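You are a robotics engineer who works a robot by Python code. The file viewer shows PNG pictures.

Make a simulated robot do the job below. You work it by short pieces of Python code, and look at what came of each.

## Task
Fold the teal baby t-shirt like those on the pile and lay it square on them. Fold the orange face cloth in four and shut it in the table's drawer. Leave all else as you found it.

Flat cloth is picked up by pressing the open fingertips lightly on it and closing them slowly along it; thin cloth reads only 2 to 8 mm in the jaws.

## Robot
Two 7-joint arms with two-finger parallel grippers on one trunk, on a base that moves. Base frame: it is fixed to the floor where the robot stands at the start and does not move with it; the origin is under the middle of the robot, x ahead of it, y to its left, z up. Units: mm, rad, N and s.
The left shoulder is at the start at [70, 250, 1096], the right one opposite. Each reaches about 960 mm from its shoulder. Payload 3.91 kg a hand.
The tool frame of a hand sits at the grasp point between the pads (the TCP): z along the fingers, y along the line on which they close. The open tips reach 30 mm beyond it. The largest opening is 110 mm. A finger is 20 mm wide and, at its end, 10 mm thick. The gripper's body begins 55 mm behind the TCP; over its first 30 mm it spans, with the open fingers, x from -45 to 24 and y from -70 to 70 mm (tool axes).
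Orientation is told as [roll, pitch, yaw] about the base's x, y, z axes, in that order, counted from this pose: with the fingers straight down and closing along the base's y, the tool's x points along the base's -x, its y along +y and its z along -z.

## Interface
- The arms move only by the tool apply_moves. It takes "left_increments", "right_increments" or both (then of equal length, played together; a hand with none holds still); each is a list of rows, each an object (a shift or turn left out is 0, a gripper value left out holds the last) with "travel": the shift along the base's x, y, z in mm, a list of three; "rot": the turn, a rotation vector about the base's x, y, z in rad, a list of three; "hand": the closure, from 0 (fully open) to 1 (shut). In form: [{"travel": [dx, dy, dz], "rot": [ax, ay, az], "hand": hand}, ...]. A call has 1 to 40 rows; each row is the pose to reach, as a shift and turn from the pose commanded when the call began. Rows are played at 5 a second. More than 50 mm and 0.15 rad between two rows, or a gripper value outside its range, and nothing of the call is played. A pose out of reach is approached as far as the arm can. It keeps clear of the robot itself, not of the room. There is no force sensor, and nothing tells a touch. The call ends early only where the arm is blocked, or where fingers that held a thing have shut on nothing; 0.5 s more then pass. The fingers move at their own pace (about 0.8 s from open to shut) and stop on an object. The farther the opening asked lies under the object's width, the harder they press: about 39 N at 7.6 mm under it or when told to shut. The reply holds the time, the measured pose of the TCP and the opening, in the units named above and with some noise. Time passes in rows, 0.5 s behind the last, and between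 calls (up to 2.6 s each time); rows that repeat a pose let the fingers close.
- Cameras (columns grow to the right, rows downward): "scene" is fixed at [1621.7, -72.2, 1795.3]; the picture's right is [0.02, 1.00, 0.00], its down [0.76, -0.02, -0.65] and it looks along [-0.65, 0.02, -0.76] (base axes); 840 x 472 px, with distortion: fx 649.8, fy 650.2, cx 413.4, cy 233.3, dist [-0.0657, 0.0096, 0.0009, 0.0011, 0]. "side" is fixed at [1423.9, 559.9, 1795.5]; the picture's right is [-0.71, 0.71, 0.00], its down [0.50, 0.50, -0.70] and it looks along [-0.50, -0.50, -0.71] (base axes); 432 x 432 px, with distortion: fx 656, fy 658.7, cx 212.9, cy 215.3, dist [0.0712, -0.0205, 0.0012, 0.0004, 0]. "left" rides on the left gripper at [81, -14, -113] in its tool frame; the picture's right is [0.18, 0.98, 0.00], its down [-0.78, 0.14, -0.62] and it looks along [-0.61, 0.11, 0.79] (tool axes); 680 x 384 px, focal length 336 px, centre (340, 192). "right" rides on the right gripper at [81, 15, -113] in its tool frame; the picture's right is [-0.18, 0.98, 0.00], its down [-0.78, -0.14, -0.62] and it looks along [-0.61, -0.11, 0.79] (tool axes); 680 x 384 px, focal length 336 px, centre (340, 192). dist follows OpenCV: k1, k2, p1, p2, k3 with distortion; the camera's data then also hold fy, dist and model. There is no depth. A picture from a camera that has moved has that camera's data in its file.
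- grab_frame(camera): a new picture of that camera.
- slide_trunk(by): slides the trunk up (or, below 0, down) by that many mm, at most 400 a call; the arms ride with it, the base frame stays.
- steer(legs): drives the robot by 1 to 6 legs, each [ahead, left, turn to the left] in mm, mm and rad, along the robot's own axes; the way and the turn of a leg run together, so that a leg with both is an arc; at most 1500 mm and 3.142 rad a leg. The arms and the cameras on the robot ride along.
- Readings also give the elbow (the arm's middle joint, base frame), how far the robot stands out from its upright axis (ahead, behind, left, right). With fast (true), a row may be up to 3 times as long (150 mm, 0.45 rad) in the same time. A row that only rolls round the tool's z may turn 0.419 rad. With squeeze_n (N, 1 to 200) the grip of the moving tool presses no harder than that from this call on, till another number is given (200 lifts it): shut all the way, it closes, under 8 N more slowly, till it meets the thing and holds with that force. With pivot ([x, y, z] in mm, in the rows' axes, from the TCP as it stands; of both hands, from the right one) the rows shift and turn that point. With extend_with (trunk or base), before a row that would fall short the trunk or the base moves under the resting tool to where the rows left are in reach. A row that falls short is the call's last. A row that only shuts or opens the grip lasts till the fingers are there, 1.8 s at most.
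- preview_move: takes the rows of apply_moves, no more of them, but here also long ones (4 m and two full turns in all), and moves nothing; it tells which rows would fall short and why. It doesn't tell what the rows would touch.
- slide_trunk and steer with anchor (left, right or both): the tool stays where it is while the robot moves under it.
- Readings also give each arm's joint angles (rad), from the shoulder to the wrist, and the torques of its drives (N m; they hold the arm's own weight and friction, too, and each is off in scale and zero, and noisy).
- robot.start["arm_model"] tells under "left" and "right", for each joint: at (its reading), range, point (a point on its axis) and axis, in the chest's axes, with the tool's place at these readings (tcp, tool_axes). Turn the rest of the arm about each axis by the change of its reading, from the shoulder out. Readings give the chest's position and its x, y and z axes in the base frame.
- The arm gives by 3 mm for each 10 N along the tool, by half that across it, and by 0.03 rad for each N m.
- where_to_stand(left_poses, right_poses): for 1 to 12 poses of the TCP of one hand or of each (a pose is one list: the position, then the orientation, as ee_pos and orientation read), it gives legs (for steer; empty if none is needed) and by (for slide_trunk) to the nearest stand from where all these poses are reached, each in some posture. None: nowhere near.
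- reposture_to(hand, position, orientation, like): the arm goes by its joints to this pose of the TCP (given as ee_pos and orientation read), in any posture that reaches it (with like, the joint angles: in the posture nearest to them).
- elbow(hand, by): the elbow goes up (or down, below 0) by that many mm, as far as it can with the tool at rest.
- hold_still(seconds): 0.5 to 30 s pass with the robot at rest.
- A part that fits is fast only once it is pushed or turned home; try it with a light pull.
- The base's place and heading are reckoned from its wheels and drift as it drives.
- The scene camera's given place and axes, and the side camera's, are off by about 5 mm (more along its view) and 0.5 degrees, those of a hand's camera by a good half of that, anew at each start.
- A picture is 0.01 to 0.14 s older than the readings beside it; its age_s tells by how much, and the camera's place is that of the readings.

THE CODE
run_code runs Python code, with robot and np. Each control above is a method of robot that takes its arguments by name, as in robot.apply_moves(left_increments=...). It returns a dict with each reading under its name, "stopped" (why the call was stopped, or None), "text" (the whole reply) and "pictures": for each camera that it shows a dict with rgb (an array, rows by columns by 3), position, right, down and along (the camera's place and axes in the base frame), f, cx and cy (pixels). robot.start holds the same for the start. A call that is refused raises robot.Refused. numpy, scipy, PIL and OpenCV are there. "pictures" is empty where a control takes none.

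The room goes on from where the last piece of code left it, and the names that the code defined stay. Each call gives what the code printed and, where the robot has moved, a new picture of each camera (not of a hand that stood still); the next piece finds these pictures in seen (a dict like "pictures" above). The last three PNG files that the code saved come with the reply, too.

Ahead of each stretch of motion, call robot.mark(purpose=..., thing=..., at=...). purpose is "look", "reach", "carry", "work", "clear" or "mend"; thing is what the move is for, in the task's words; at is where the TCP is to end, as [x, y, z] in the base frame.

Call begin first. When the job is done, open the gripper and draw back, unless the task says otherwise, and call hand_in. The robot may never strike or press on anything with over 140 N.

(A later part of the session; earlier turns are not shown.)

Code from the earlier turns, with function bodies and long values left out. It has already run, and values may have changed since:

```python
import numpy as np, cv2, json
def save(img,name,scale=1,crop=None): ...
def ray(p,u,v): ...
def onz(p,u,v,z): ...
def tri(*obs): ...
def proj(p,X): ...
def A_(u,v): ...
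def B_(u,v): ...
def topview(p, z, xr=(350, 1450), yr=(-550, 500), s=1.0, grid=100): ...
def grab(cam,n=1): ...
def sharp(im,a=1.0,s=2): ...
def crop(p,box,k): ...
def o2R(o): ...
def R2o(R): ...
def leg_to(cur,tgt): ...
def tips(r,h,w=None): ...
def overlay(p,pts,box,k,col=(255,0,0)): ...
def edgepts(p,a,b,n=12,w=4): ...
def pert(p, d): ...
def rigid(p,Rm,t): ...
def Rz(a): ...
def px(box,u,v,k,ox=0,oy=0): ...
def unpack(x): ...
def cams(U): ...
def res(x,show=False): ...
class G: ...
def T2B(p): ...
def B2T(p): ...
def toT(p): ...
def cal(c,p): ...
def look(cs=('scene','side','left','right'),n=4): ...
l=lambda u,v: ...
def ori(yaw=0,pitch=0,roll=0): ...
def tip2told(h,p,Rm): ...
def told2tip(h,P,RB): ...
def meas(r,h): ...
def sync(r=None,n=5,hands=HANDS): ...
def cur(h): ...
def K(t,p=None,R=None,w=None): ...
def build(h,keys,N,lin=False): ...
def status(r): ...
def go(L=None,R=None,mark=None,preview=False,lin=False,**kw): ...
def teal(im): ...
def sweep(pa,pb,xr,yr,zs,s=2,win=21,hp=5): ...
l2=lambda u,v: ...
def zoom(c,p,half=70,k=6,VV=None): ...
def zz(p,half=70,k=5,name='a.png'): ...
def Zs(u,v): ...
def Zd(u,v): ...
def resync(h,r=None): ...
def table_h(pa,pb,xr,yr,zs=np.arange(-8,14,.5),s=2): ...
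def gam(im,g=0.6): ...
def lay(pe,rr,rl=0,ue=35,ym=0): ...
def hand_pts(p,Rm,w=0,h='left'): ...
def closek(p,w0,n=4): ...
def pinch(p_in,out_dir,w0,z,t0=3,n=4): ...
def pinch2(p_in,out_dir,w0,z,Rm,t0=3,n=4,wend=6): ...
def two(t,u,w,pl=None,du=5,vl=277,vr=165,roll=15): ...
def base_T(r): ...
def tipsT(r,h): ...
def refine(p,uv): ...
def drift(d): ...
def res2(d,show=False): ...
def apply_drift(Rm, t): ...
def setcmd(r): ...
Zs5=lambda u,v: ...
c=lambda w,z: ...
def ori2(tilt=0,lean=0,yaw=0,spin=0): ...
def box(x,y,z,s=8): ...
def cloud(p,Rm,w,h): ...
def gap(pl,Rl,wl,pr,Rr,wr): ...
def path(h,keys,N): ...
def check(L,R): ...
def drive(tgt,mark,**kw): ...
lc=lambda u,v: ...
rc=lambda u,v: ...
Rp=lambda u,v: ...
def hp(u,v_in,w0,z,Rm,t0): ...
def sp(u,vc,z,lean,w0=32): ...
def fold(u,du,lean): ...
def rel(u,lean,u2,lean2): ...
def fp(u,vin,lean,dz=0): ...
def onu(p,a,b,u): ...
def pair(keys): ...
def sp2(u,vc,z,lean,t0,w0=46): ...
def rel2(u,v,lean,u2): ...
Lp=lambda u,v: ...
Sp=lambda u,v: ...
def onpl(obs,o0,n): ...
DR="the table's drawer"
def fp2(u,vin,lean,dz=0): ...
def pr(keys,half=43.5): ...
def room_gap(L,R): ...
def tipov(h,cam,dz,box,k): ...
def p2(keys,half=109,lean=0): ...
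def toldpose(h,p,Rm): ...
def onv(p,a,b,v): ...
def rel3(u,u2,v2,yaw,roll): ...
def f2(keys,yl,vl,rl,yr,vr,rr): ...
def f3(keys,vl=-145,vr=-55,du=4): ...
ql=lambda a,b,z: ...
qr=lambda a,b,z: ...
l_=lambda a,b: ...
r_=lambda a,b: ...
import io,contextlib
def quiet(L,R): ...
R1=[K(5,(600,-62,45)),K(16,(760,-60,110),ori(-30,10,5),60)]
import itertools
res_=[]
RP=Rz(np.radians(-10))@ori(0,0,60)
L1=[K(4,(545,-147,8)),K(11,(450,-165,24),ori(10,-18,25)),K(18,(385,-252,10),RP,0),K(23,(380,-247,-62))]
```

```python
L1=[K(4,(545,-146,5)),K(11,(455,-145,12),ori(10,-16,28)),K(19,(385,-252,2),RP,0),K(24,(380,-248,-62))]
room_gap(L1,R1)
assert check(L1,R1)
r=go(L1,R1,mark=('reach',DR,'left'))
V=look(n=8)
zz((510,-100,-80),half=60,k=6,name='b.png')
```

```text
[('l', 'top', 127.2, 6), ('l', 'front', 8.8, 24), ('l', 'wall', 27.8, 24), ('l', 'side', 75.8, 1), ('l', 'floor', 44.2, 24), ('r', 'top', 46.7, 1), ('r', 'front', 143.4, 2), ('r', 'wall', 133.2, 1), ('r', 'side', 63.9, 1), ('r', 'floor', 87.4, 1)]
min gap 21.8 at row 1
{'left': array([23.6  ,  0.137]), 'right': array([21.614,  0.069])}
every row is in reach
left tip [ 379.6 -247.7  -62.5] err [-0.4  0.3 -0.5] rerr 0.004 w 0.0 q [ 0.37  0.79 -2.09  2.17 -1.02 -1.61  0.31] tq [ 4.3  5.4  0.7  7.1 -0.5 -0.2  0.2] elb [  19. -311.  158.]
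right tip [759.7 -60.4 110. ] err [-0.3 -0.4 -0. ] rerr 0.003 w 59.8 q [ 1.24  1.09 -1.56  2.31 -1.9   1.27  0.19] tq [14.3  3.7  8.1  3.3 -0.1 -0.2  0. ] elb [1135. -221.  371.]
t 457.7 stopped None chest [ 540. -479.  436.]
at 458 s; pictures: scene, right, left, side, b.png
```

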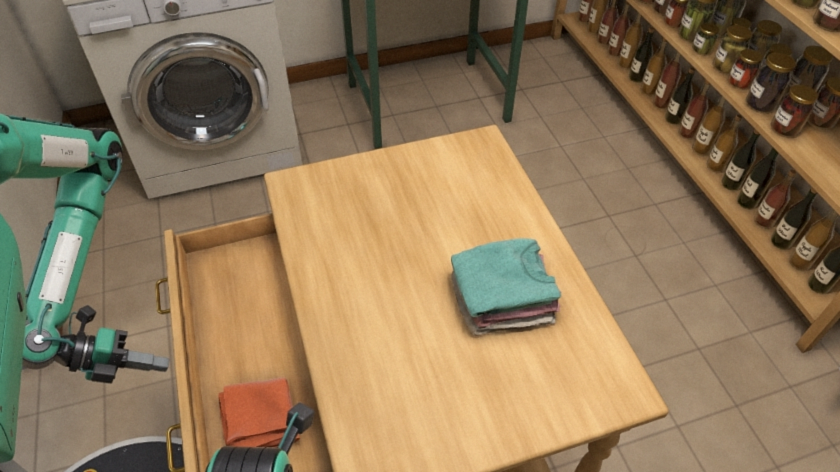

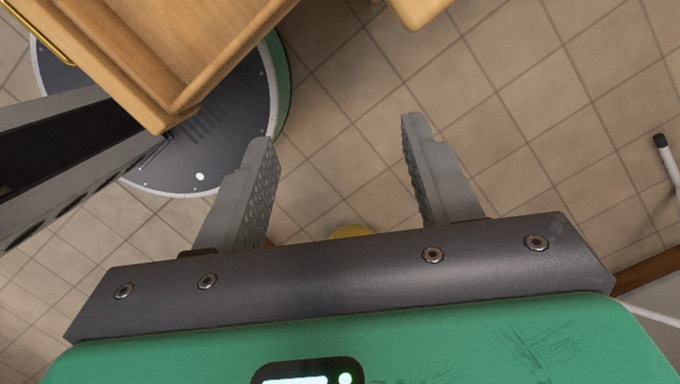

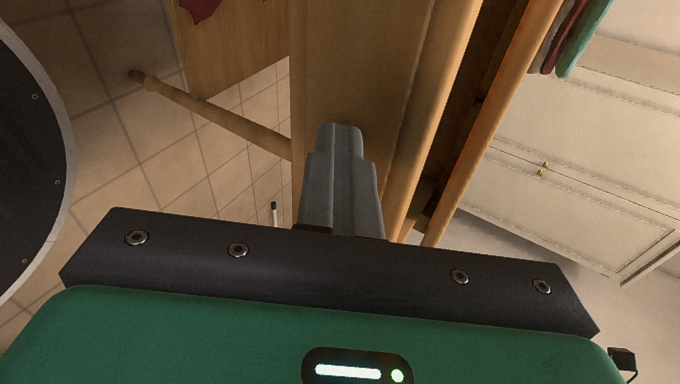

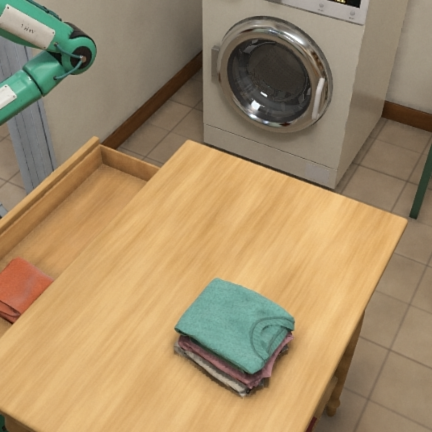

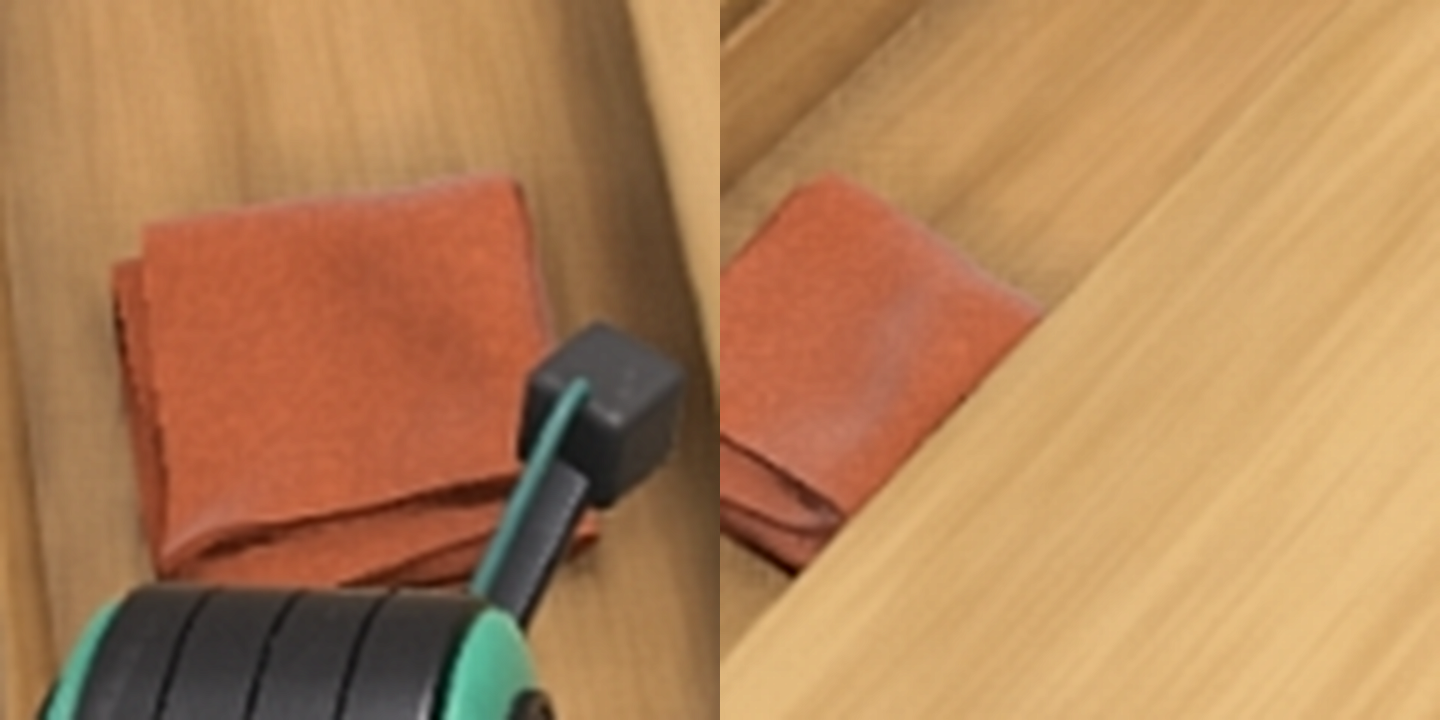

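```python
S0=cal('scene',robot.start['pictures']['scene']);D0=cal('side',robot.start['pictures']['side'])
print('bar now',onz(V['scene'],158.5,296,-65).round(1),'front top edge',onz(V['scene'],170,300,-22).round(1))
save(np.hstack([sharp(crop(V['scene'],(140,260,200,330),8)),sharp(crop(S0,(255,240,315,310),8))]),'a.png')
L=[K(3,(380,-232,-62)),K(10,(380,-130,-63)),K(17,(380,-15,-64)),K(21,(380,12,-64))]
room_gap(L,None)
assert check(L,None)
r=go(L,None,mark=('work',DR,'left'))
V=look()
```

```text
bar now [ 215.4 -257.5  -65. ] front top edge [ 266.5 -225.7  -22. ]
[('l', 'top', 15.6, 21), ('l', 'front', 0.0, 3), ('l', 'wall', 0.0, 5), ('l', 'side', 246.2, 18), ('l', 'floor', 9.1, 17)]
min gap 323.5 at row 21
{'left': array([18.824,  0.   ])}
every row is in reach
left tip [380.    8.1 -62.3] err [-0.  -3.9  1.7] rerr 0.004 w 0.0 q [ 0.76  0.78 -1.85  1.98 -0.55 -1.17  0.29] tq [15.6  5.   6.8  1.  -0.1 -0.4  0.2] elb [  21. -210.  218.]
right tip [759.8 -60.9 110.3] err [-0.2 -0.9  0.3] rerr 0.003 w 59.8 q [ 1.24  1.09 -1.56  2.31 -1.9   1.27  0.19] tq [14.   4.3  8.2  3.4 -0.  -0.2 -0. ] elb [1135. -221.  372.]
t 462.1 stopped None chest [ 540. -480.  436.]
at 462 s; pictures: scene, left, side, a.png
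```

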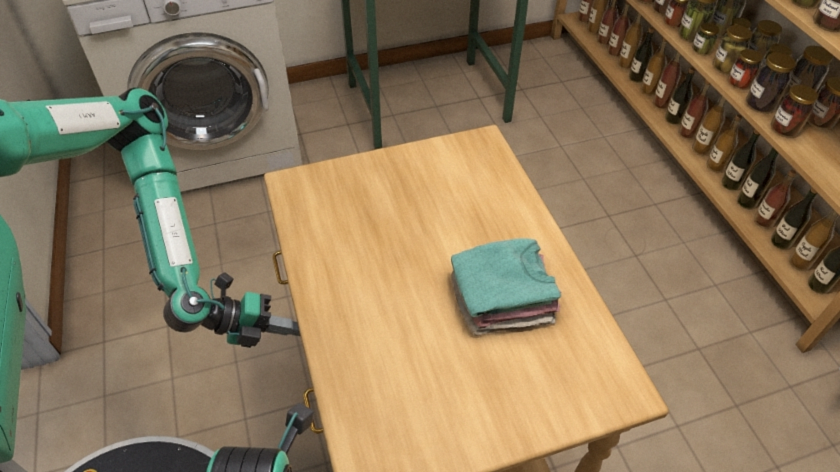

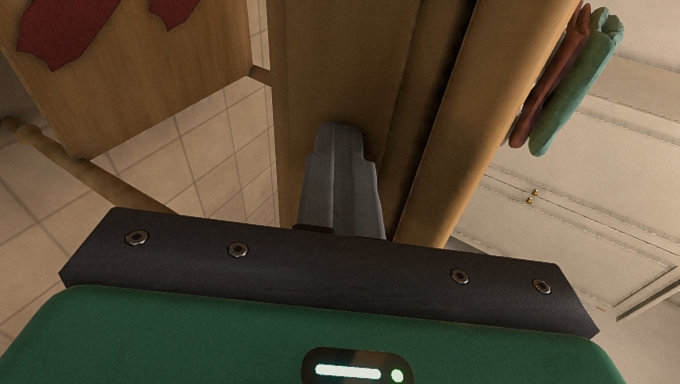

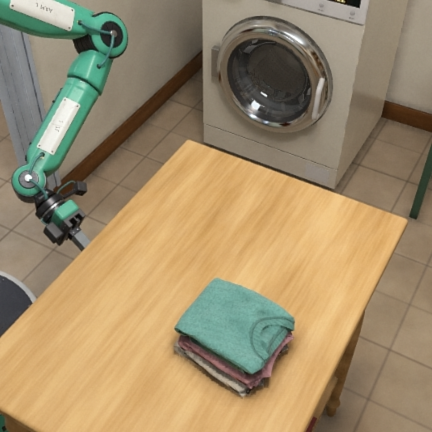

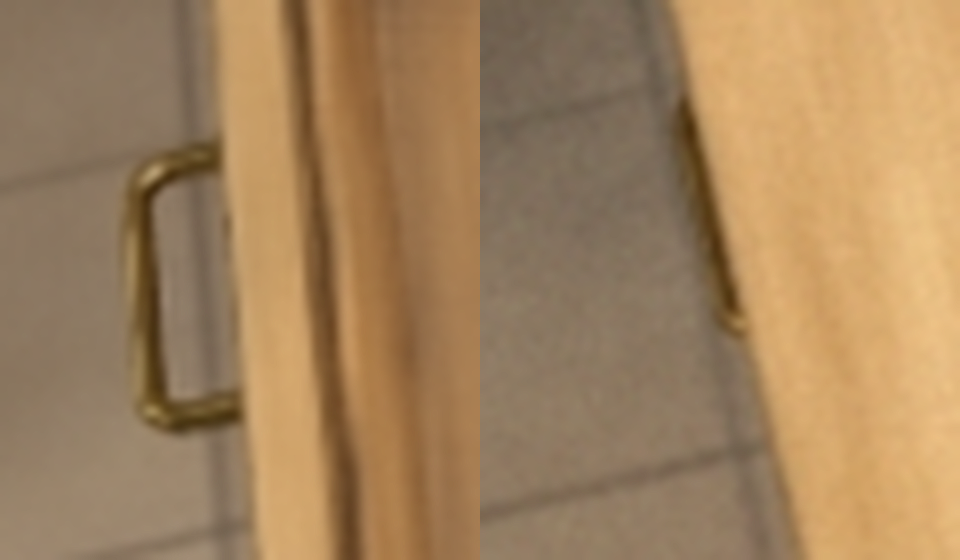

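```python
V=look(('scene','side'),n=8)
def cmp_handles(name='a.png'):
    save(np.vstack([np.hstack([sharp(crop(p,b,10)) for p in (V['scene'],S0)]) for b in((262,243,302,293),(295,385,335,440))]),name)
cmp_handles()
save(np.hstack([sharp(crop(p,(290,380,360,432),6)) for p in (V['side'],D0)]),'b.png')
```

```text
at 462 s; pictures: a.png, b.png
```

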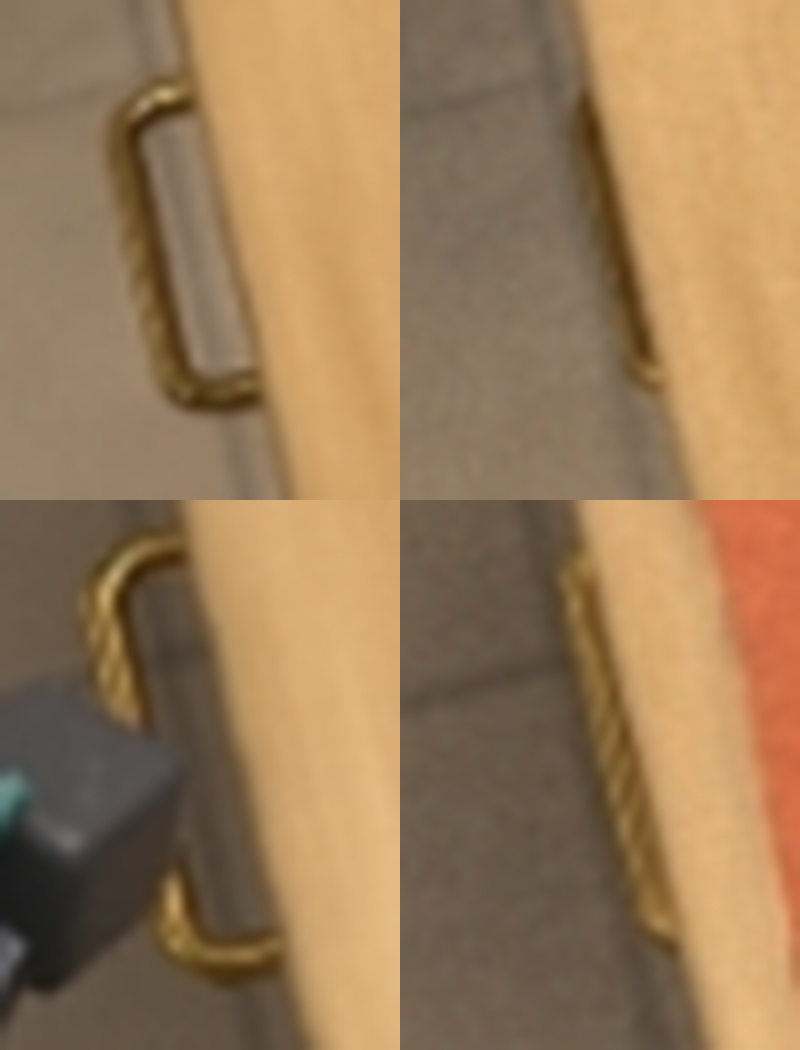

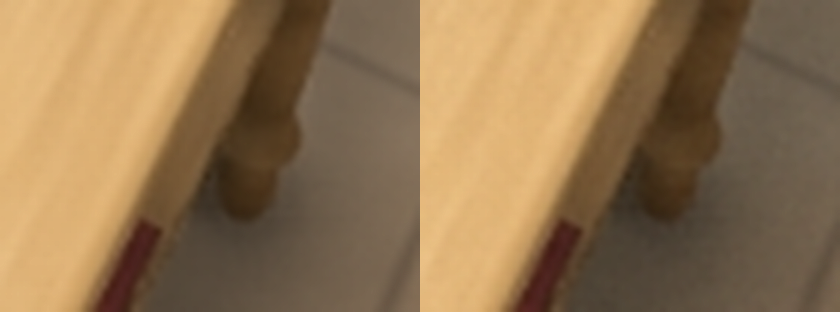

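```python
a=onz(V['scene'],262+14.5-.5,243+24-.5,-65);b=onz(V['scene'],262+21.3-.5,243+22.3-.5,-65);print(a.round(1),b.round(1),(b-a).round(1))
d=float((b-a)[1])
RP2=Rz(np.radians(-10))@ori(0,0,65)
L=[K(6,(380,12+d+3.0,-68),RP2)]
room_gap(L,None)
assert check(L,None)
r=go(L,None,mark=('work',DR,'left'))
V=look(n=8);cmp_handles()
```

```text
[212.7 -18.1 -65. ] [212.5  -3.9 -65. ] [-0.1 14.2  0. ]
[('l', 'top', 13.7, 5), ('l', 'front', 5.7, 6), ('l', 'wall', 7.3, 6), ('l', 'side', 246.2, 4), ('l', 'floor', 0.0, 4)]
min gap 324.1 at row 1
{'left': array([4.178, 0.015])}
every row is in reach
left tip [380.1  22.2 -64.8] err [ 0.1 -7.1  3.2] rerr 0.006 w 0.0 q [ 0.74  0.77 -1.84  1.92 -0.66 -1.16  0.35] tq [16.8  4.8  8.  -1.  -0.2 -0.3  0.3] elb [  27. -212.  210.]
right tip [759.9 -61.4 111. ] err [-0.1 -1.4  1. ] rerr 0.005 w 59.8 q [ 1.24  1.09 -1.56  2.31 -1.9   1.27  0.19] tq [13.8  3.6  8.   3.   0.  -0.2 -0.1] elb [1135. -221.  372.]
t 463.6 stopped None chest [ 540. -481.  436.]
at 464 s; pictures: scene, left, side, a.png
```

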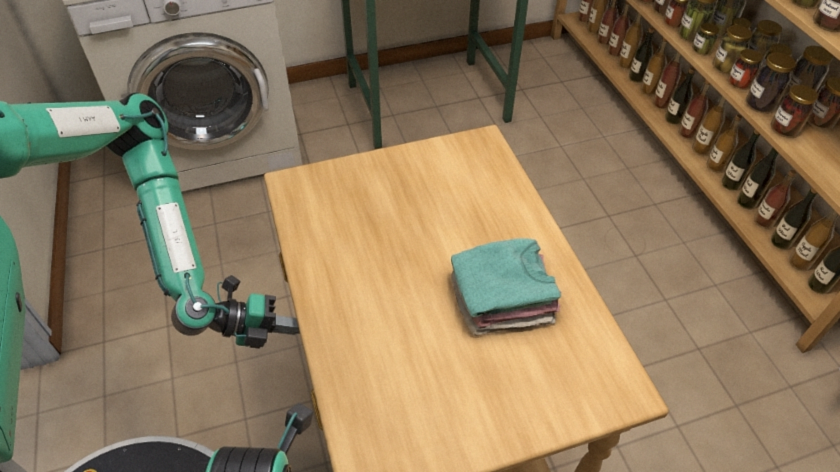

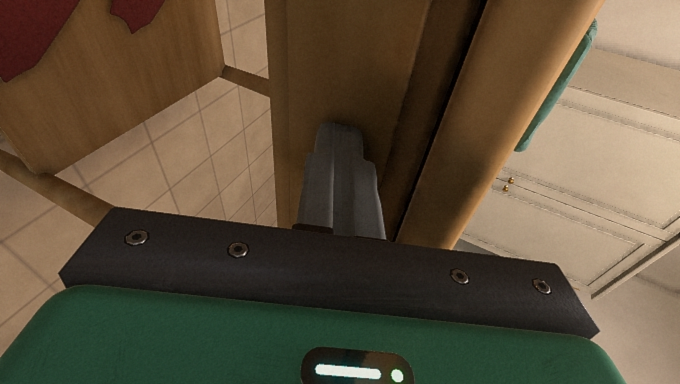

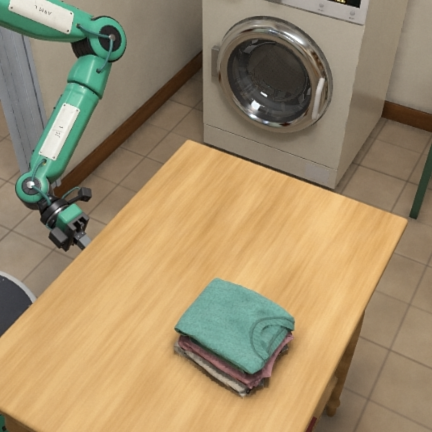

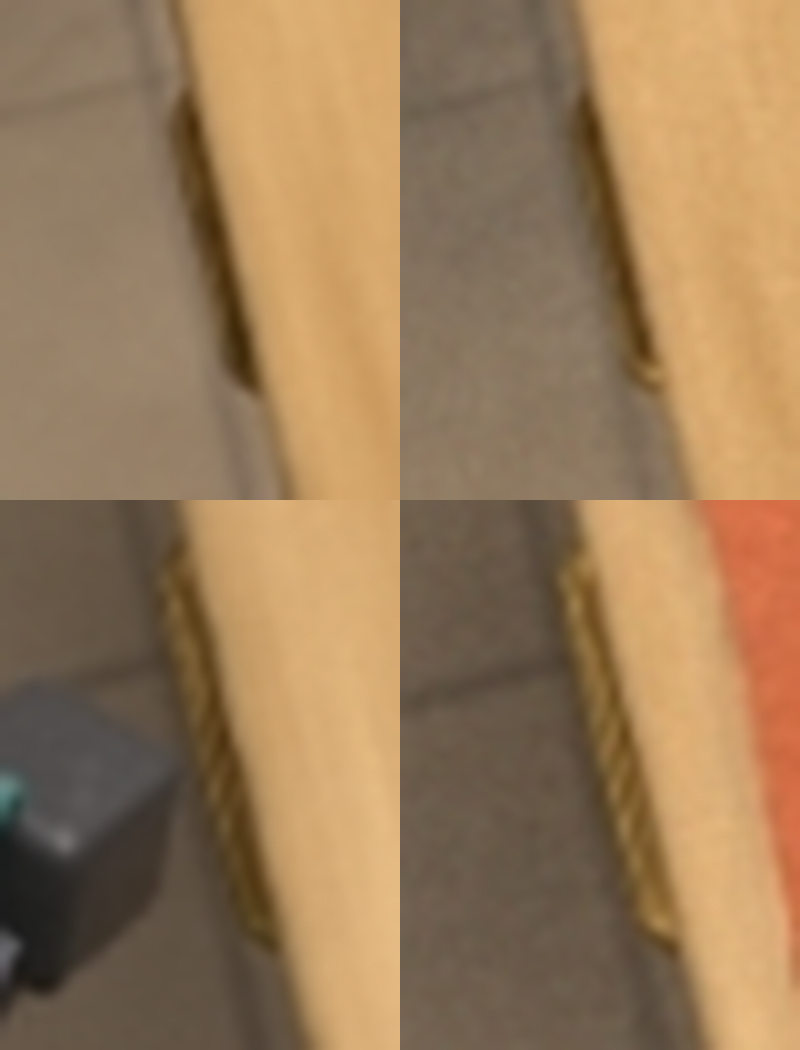

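```python
L=[K(3,(377,-5,-58),w=0),K(7,(366,-70,-32),w=20),K(14,(345,-165,15),Rz(np.radians(-10))@ori(0,0,62),110)]
R=[K(8,None,None,60),K(14,None,None,110)]
room_gap(L,None)
assert check(L,R)
r=go(L,R,mark=('clear',DR,'left'))
V=look(n=8);cmp_handles()
zz((460,378,50),half=70,k=5,name='b.png')
d=np.abs(V['scene']['rgb'].astype(int)*(S0['rgb'].mean()/V['scene']['rgb'].mean())-S0['rgb'].astype(int)).sum(-1)
save(np.vstack([S0['rgb'],np.repeat(np.clip(d*2,0,255).astype(np.uint8)[...,None],3,-1)]),'c.png')
```

```text
[('l', 'top', 15.5, 1), ('l', 'front', 0.0, 4), ('l', 'wall', 0.0, 5), ('l', 'side', 246.8, 1), ('l', 'floor', 0.0, 1)]
min gap 327.6 at row 1
{'left': array([20.429,  0.004]), 'right': array([0., 0.])}
every row is in reach
left tip [ 343.9 -164.7   14.9] err [-1.1  0.3 -0.1] rerr 0.003 w 109.5 q [ 0.55  0.99 -2.    2.38 -0.91 -1.46  0.24] tq [ 5.9  6.8  2.5  7.4 -0.6 -0.1  0.1] elb [ -35. -294.  232.]
right tip [759.4 -59.7 110.8] err [-0.6  0.3  0.8] rerr 0.005 w 109.9 q [ 1.25  1.09 -1.56  2.31 -1.89  1.28  0.18] tq [14.   4.6  7.8  3.3 -0.1 -0.2 -0. ] elb [1134. -221.  371.]
t 466.6 stopped None chest [ 539. -479.  436.]
at 467 s; pictures: scene, right, left, side, a.png, b.png, c.png
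```

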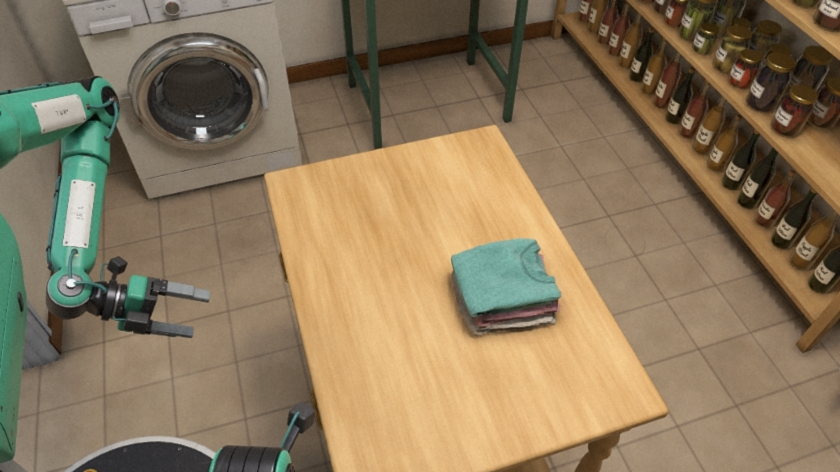

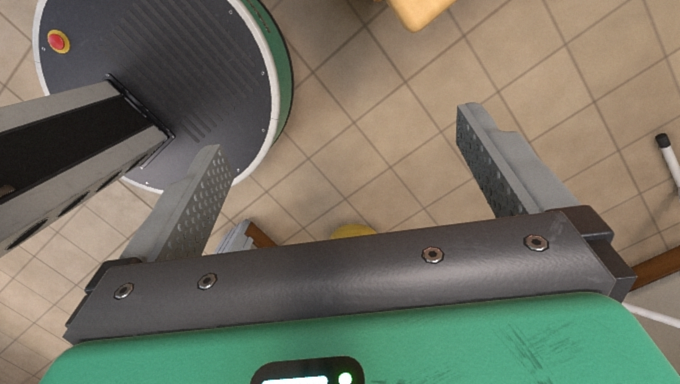

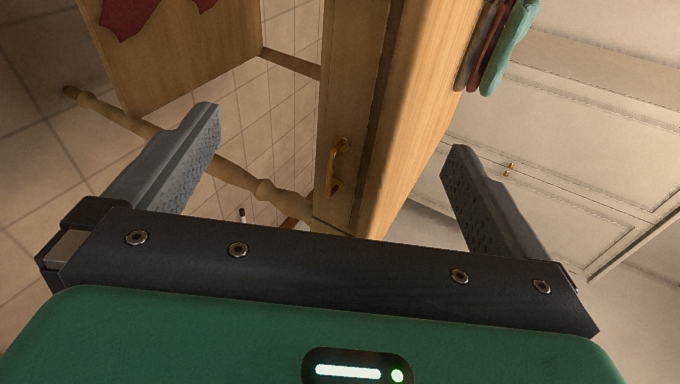

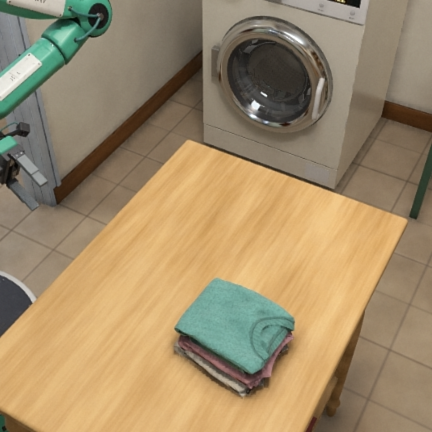

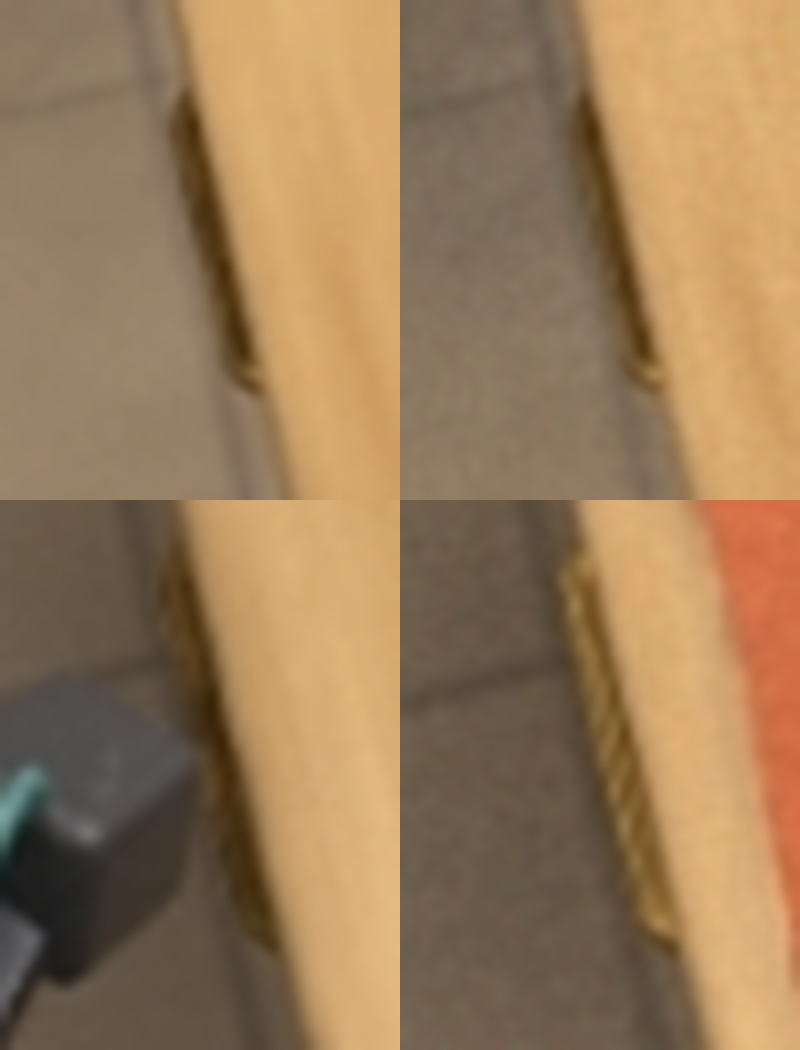

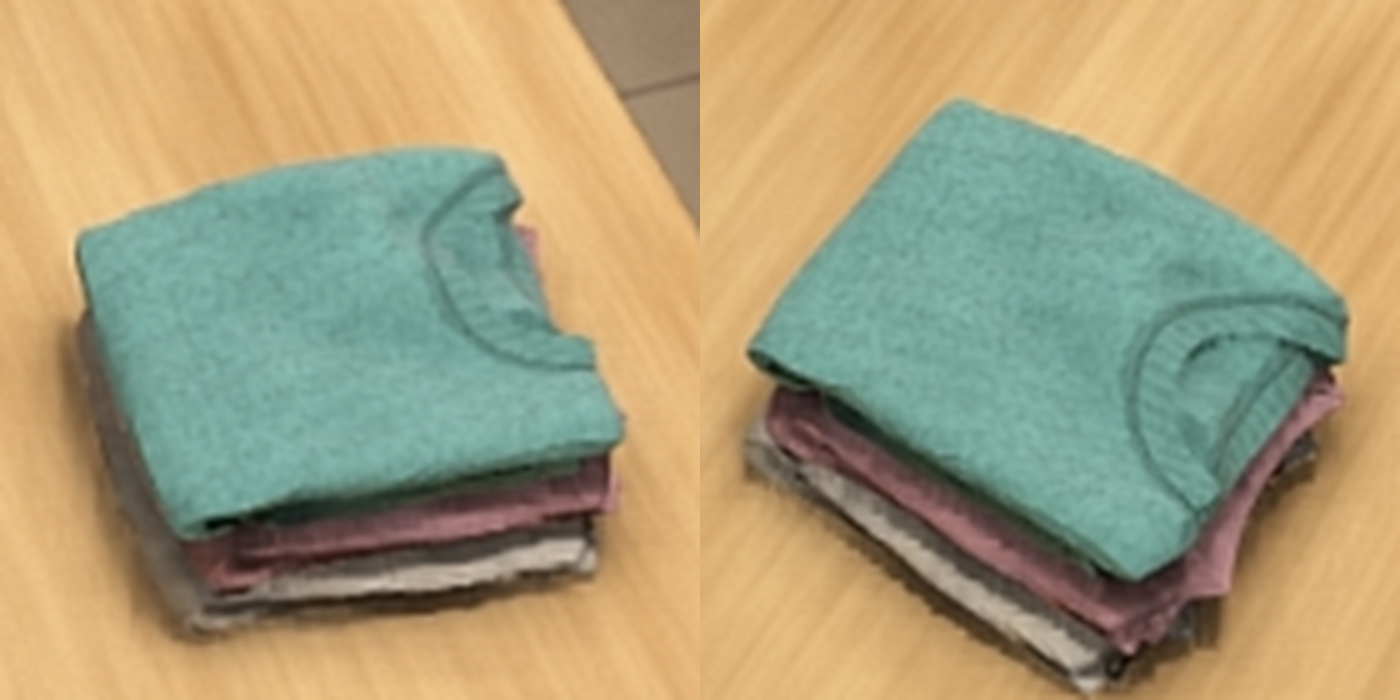

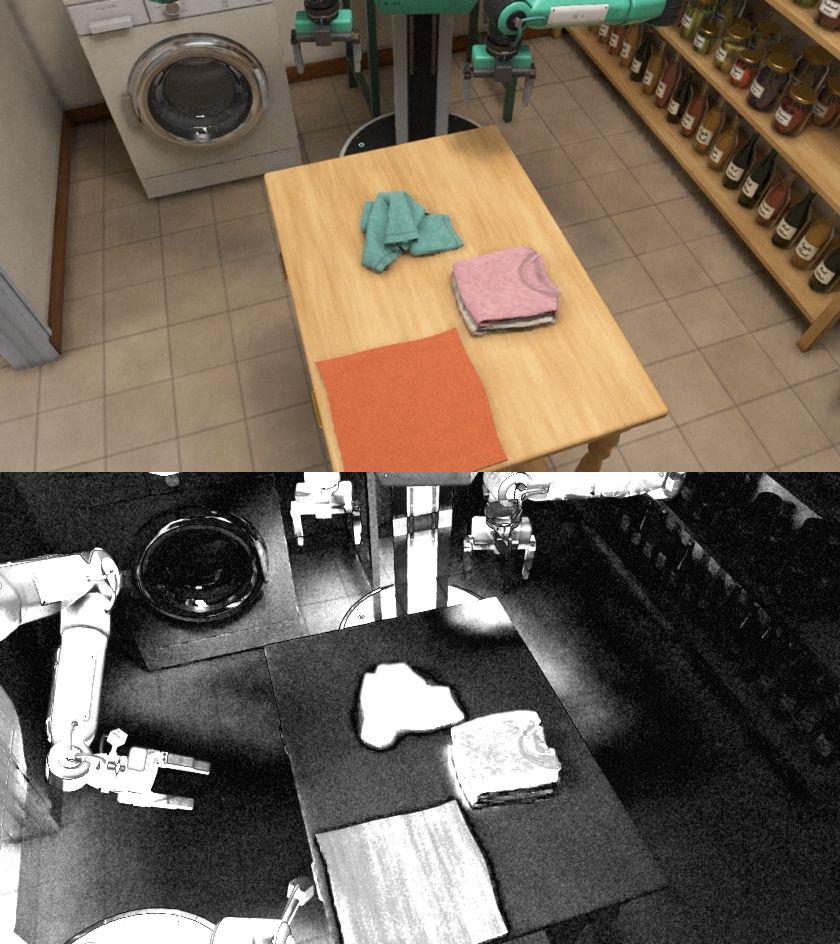

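Request:
hand_in()

```text
Handed in.
```

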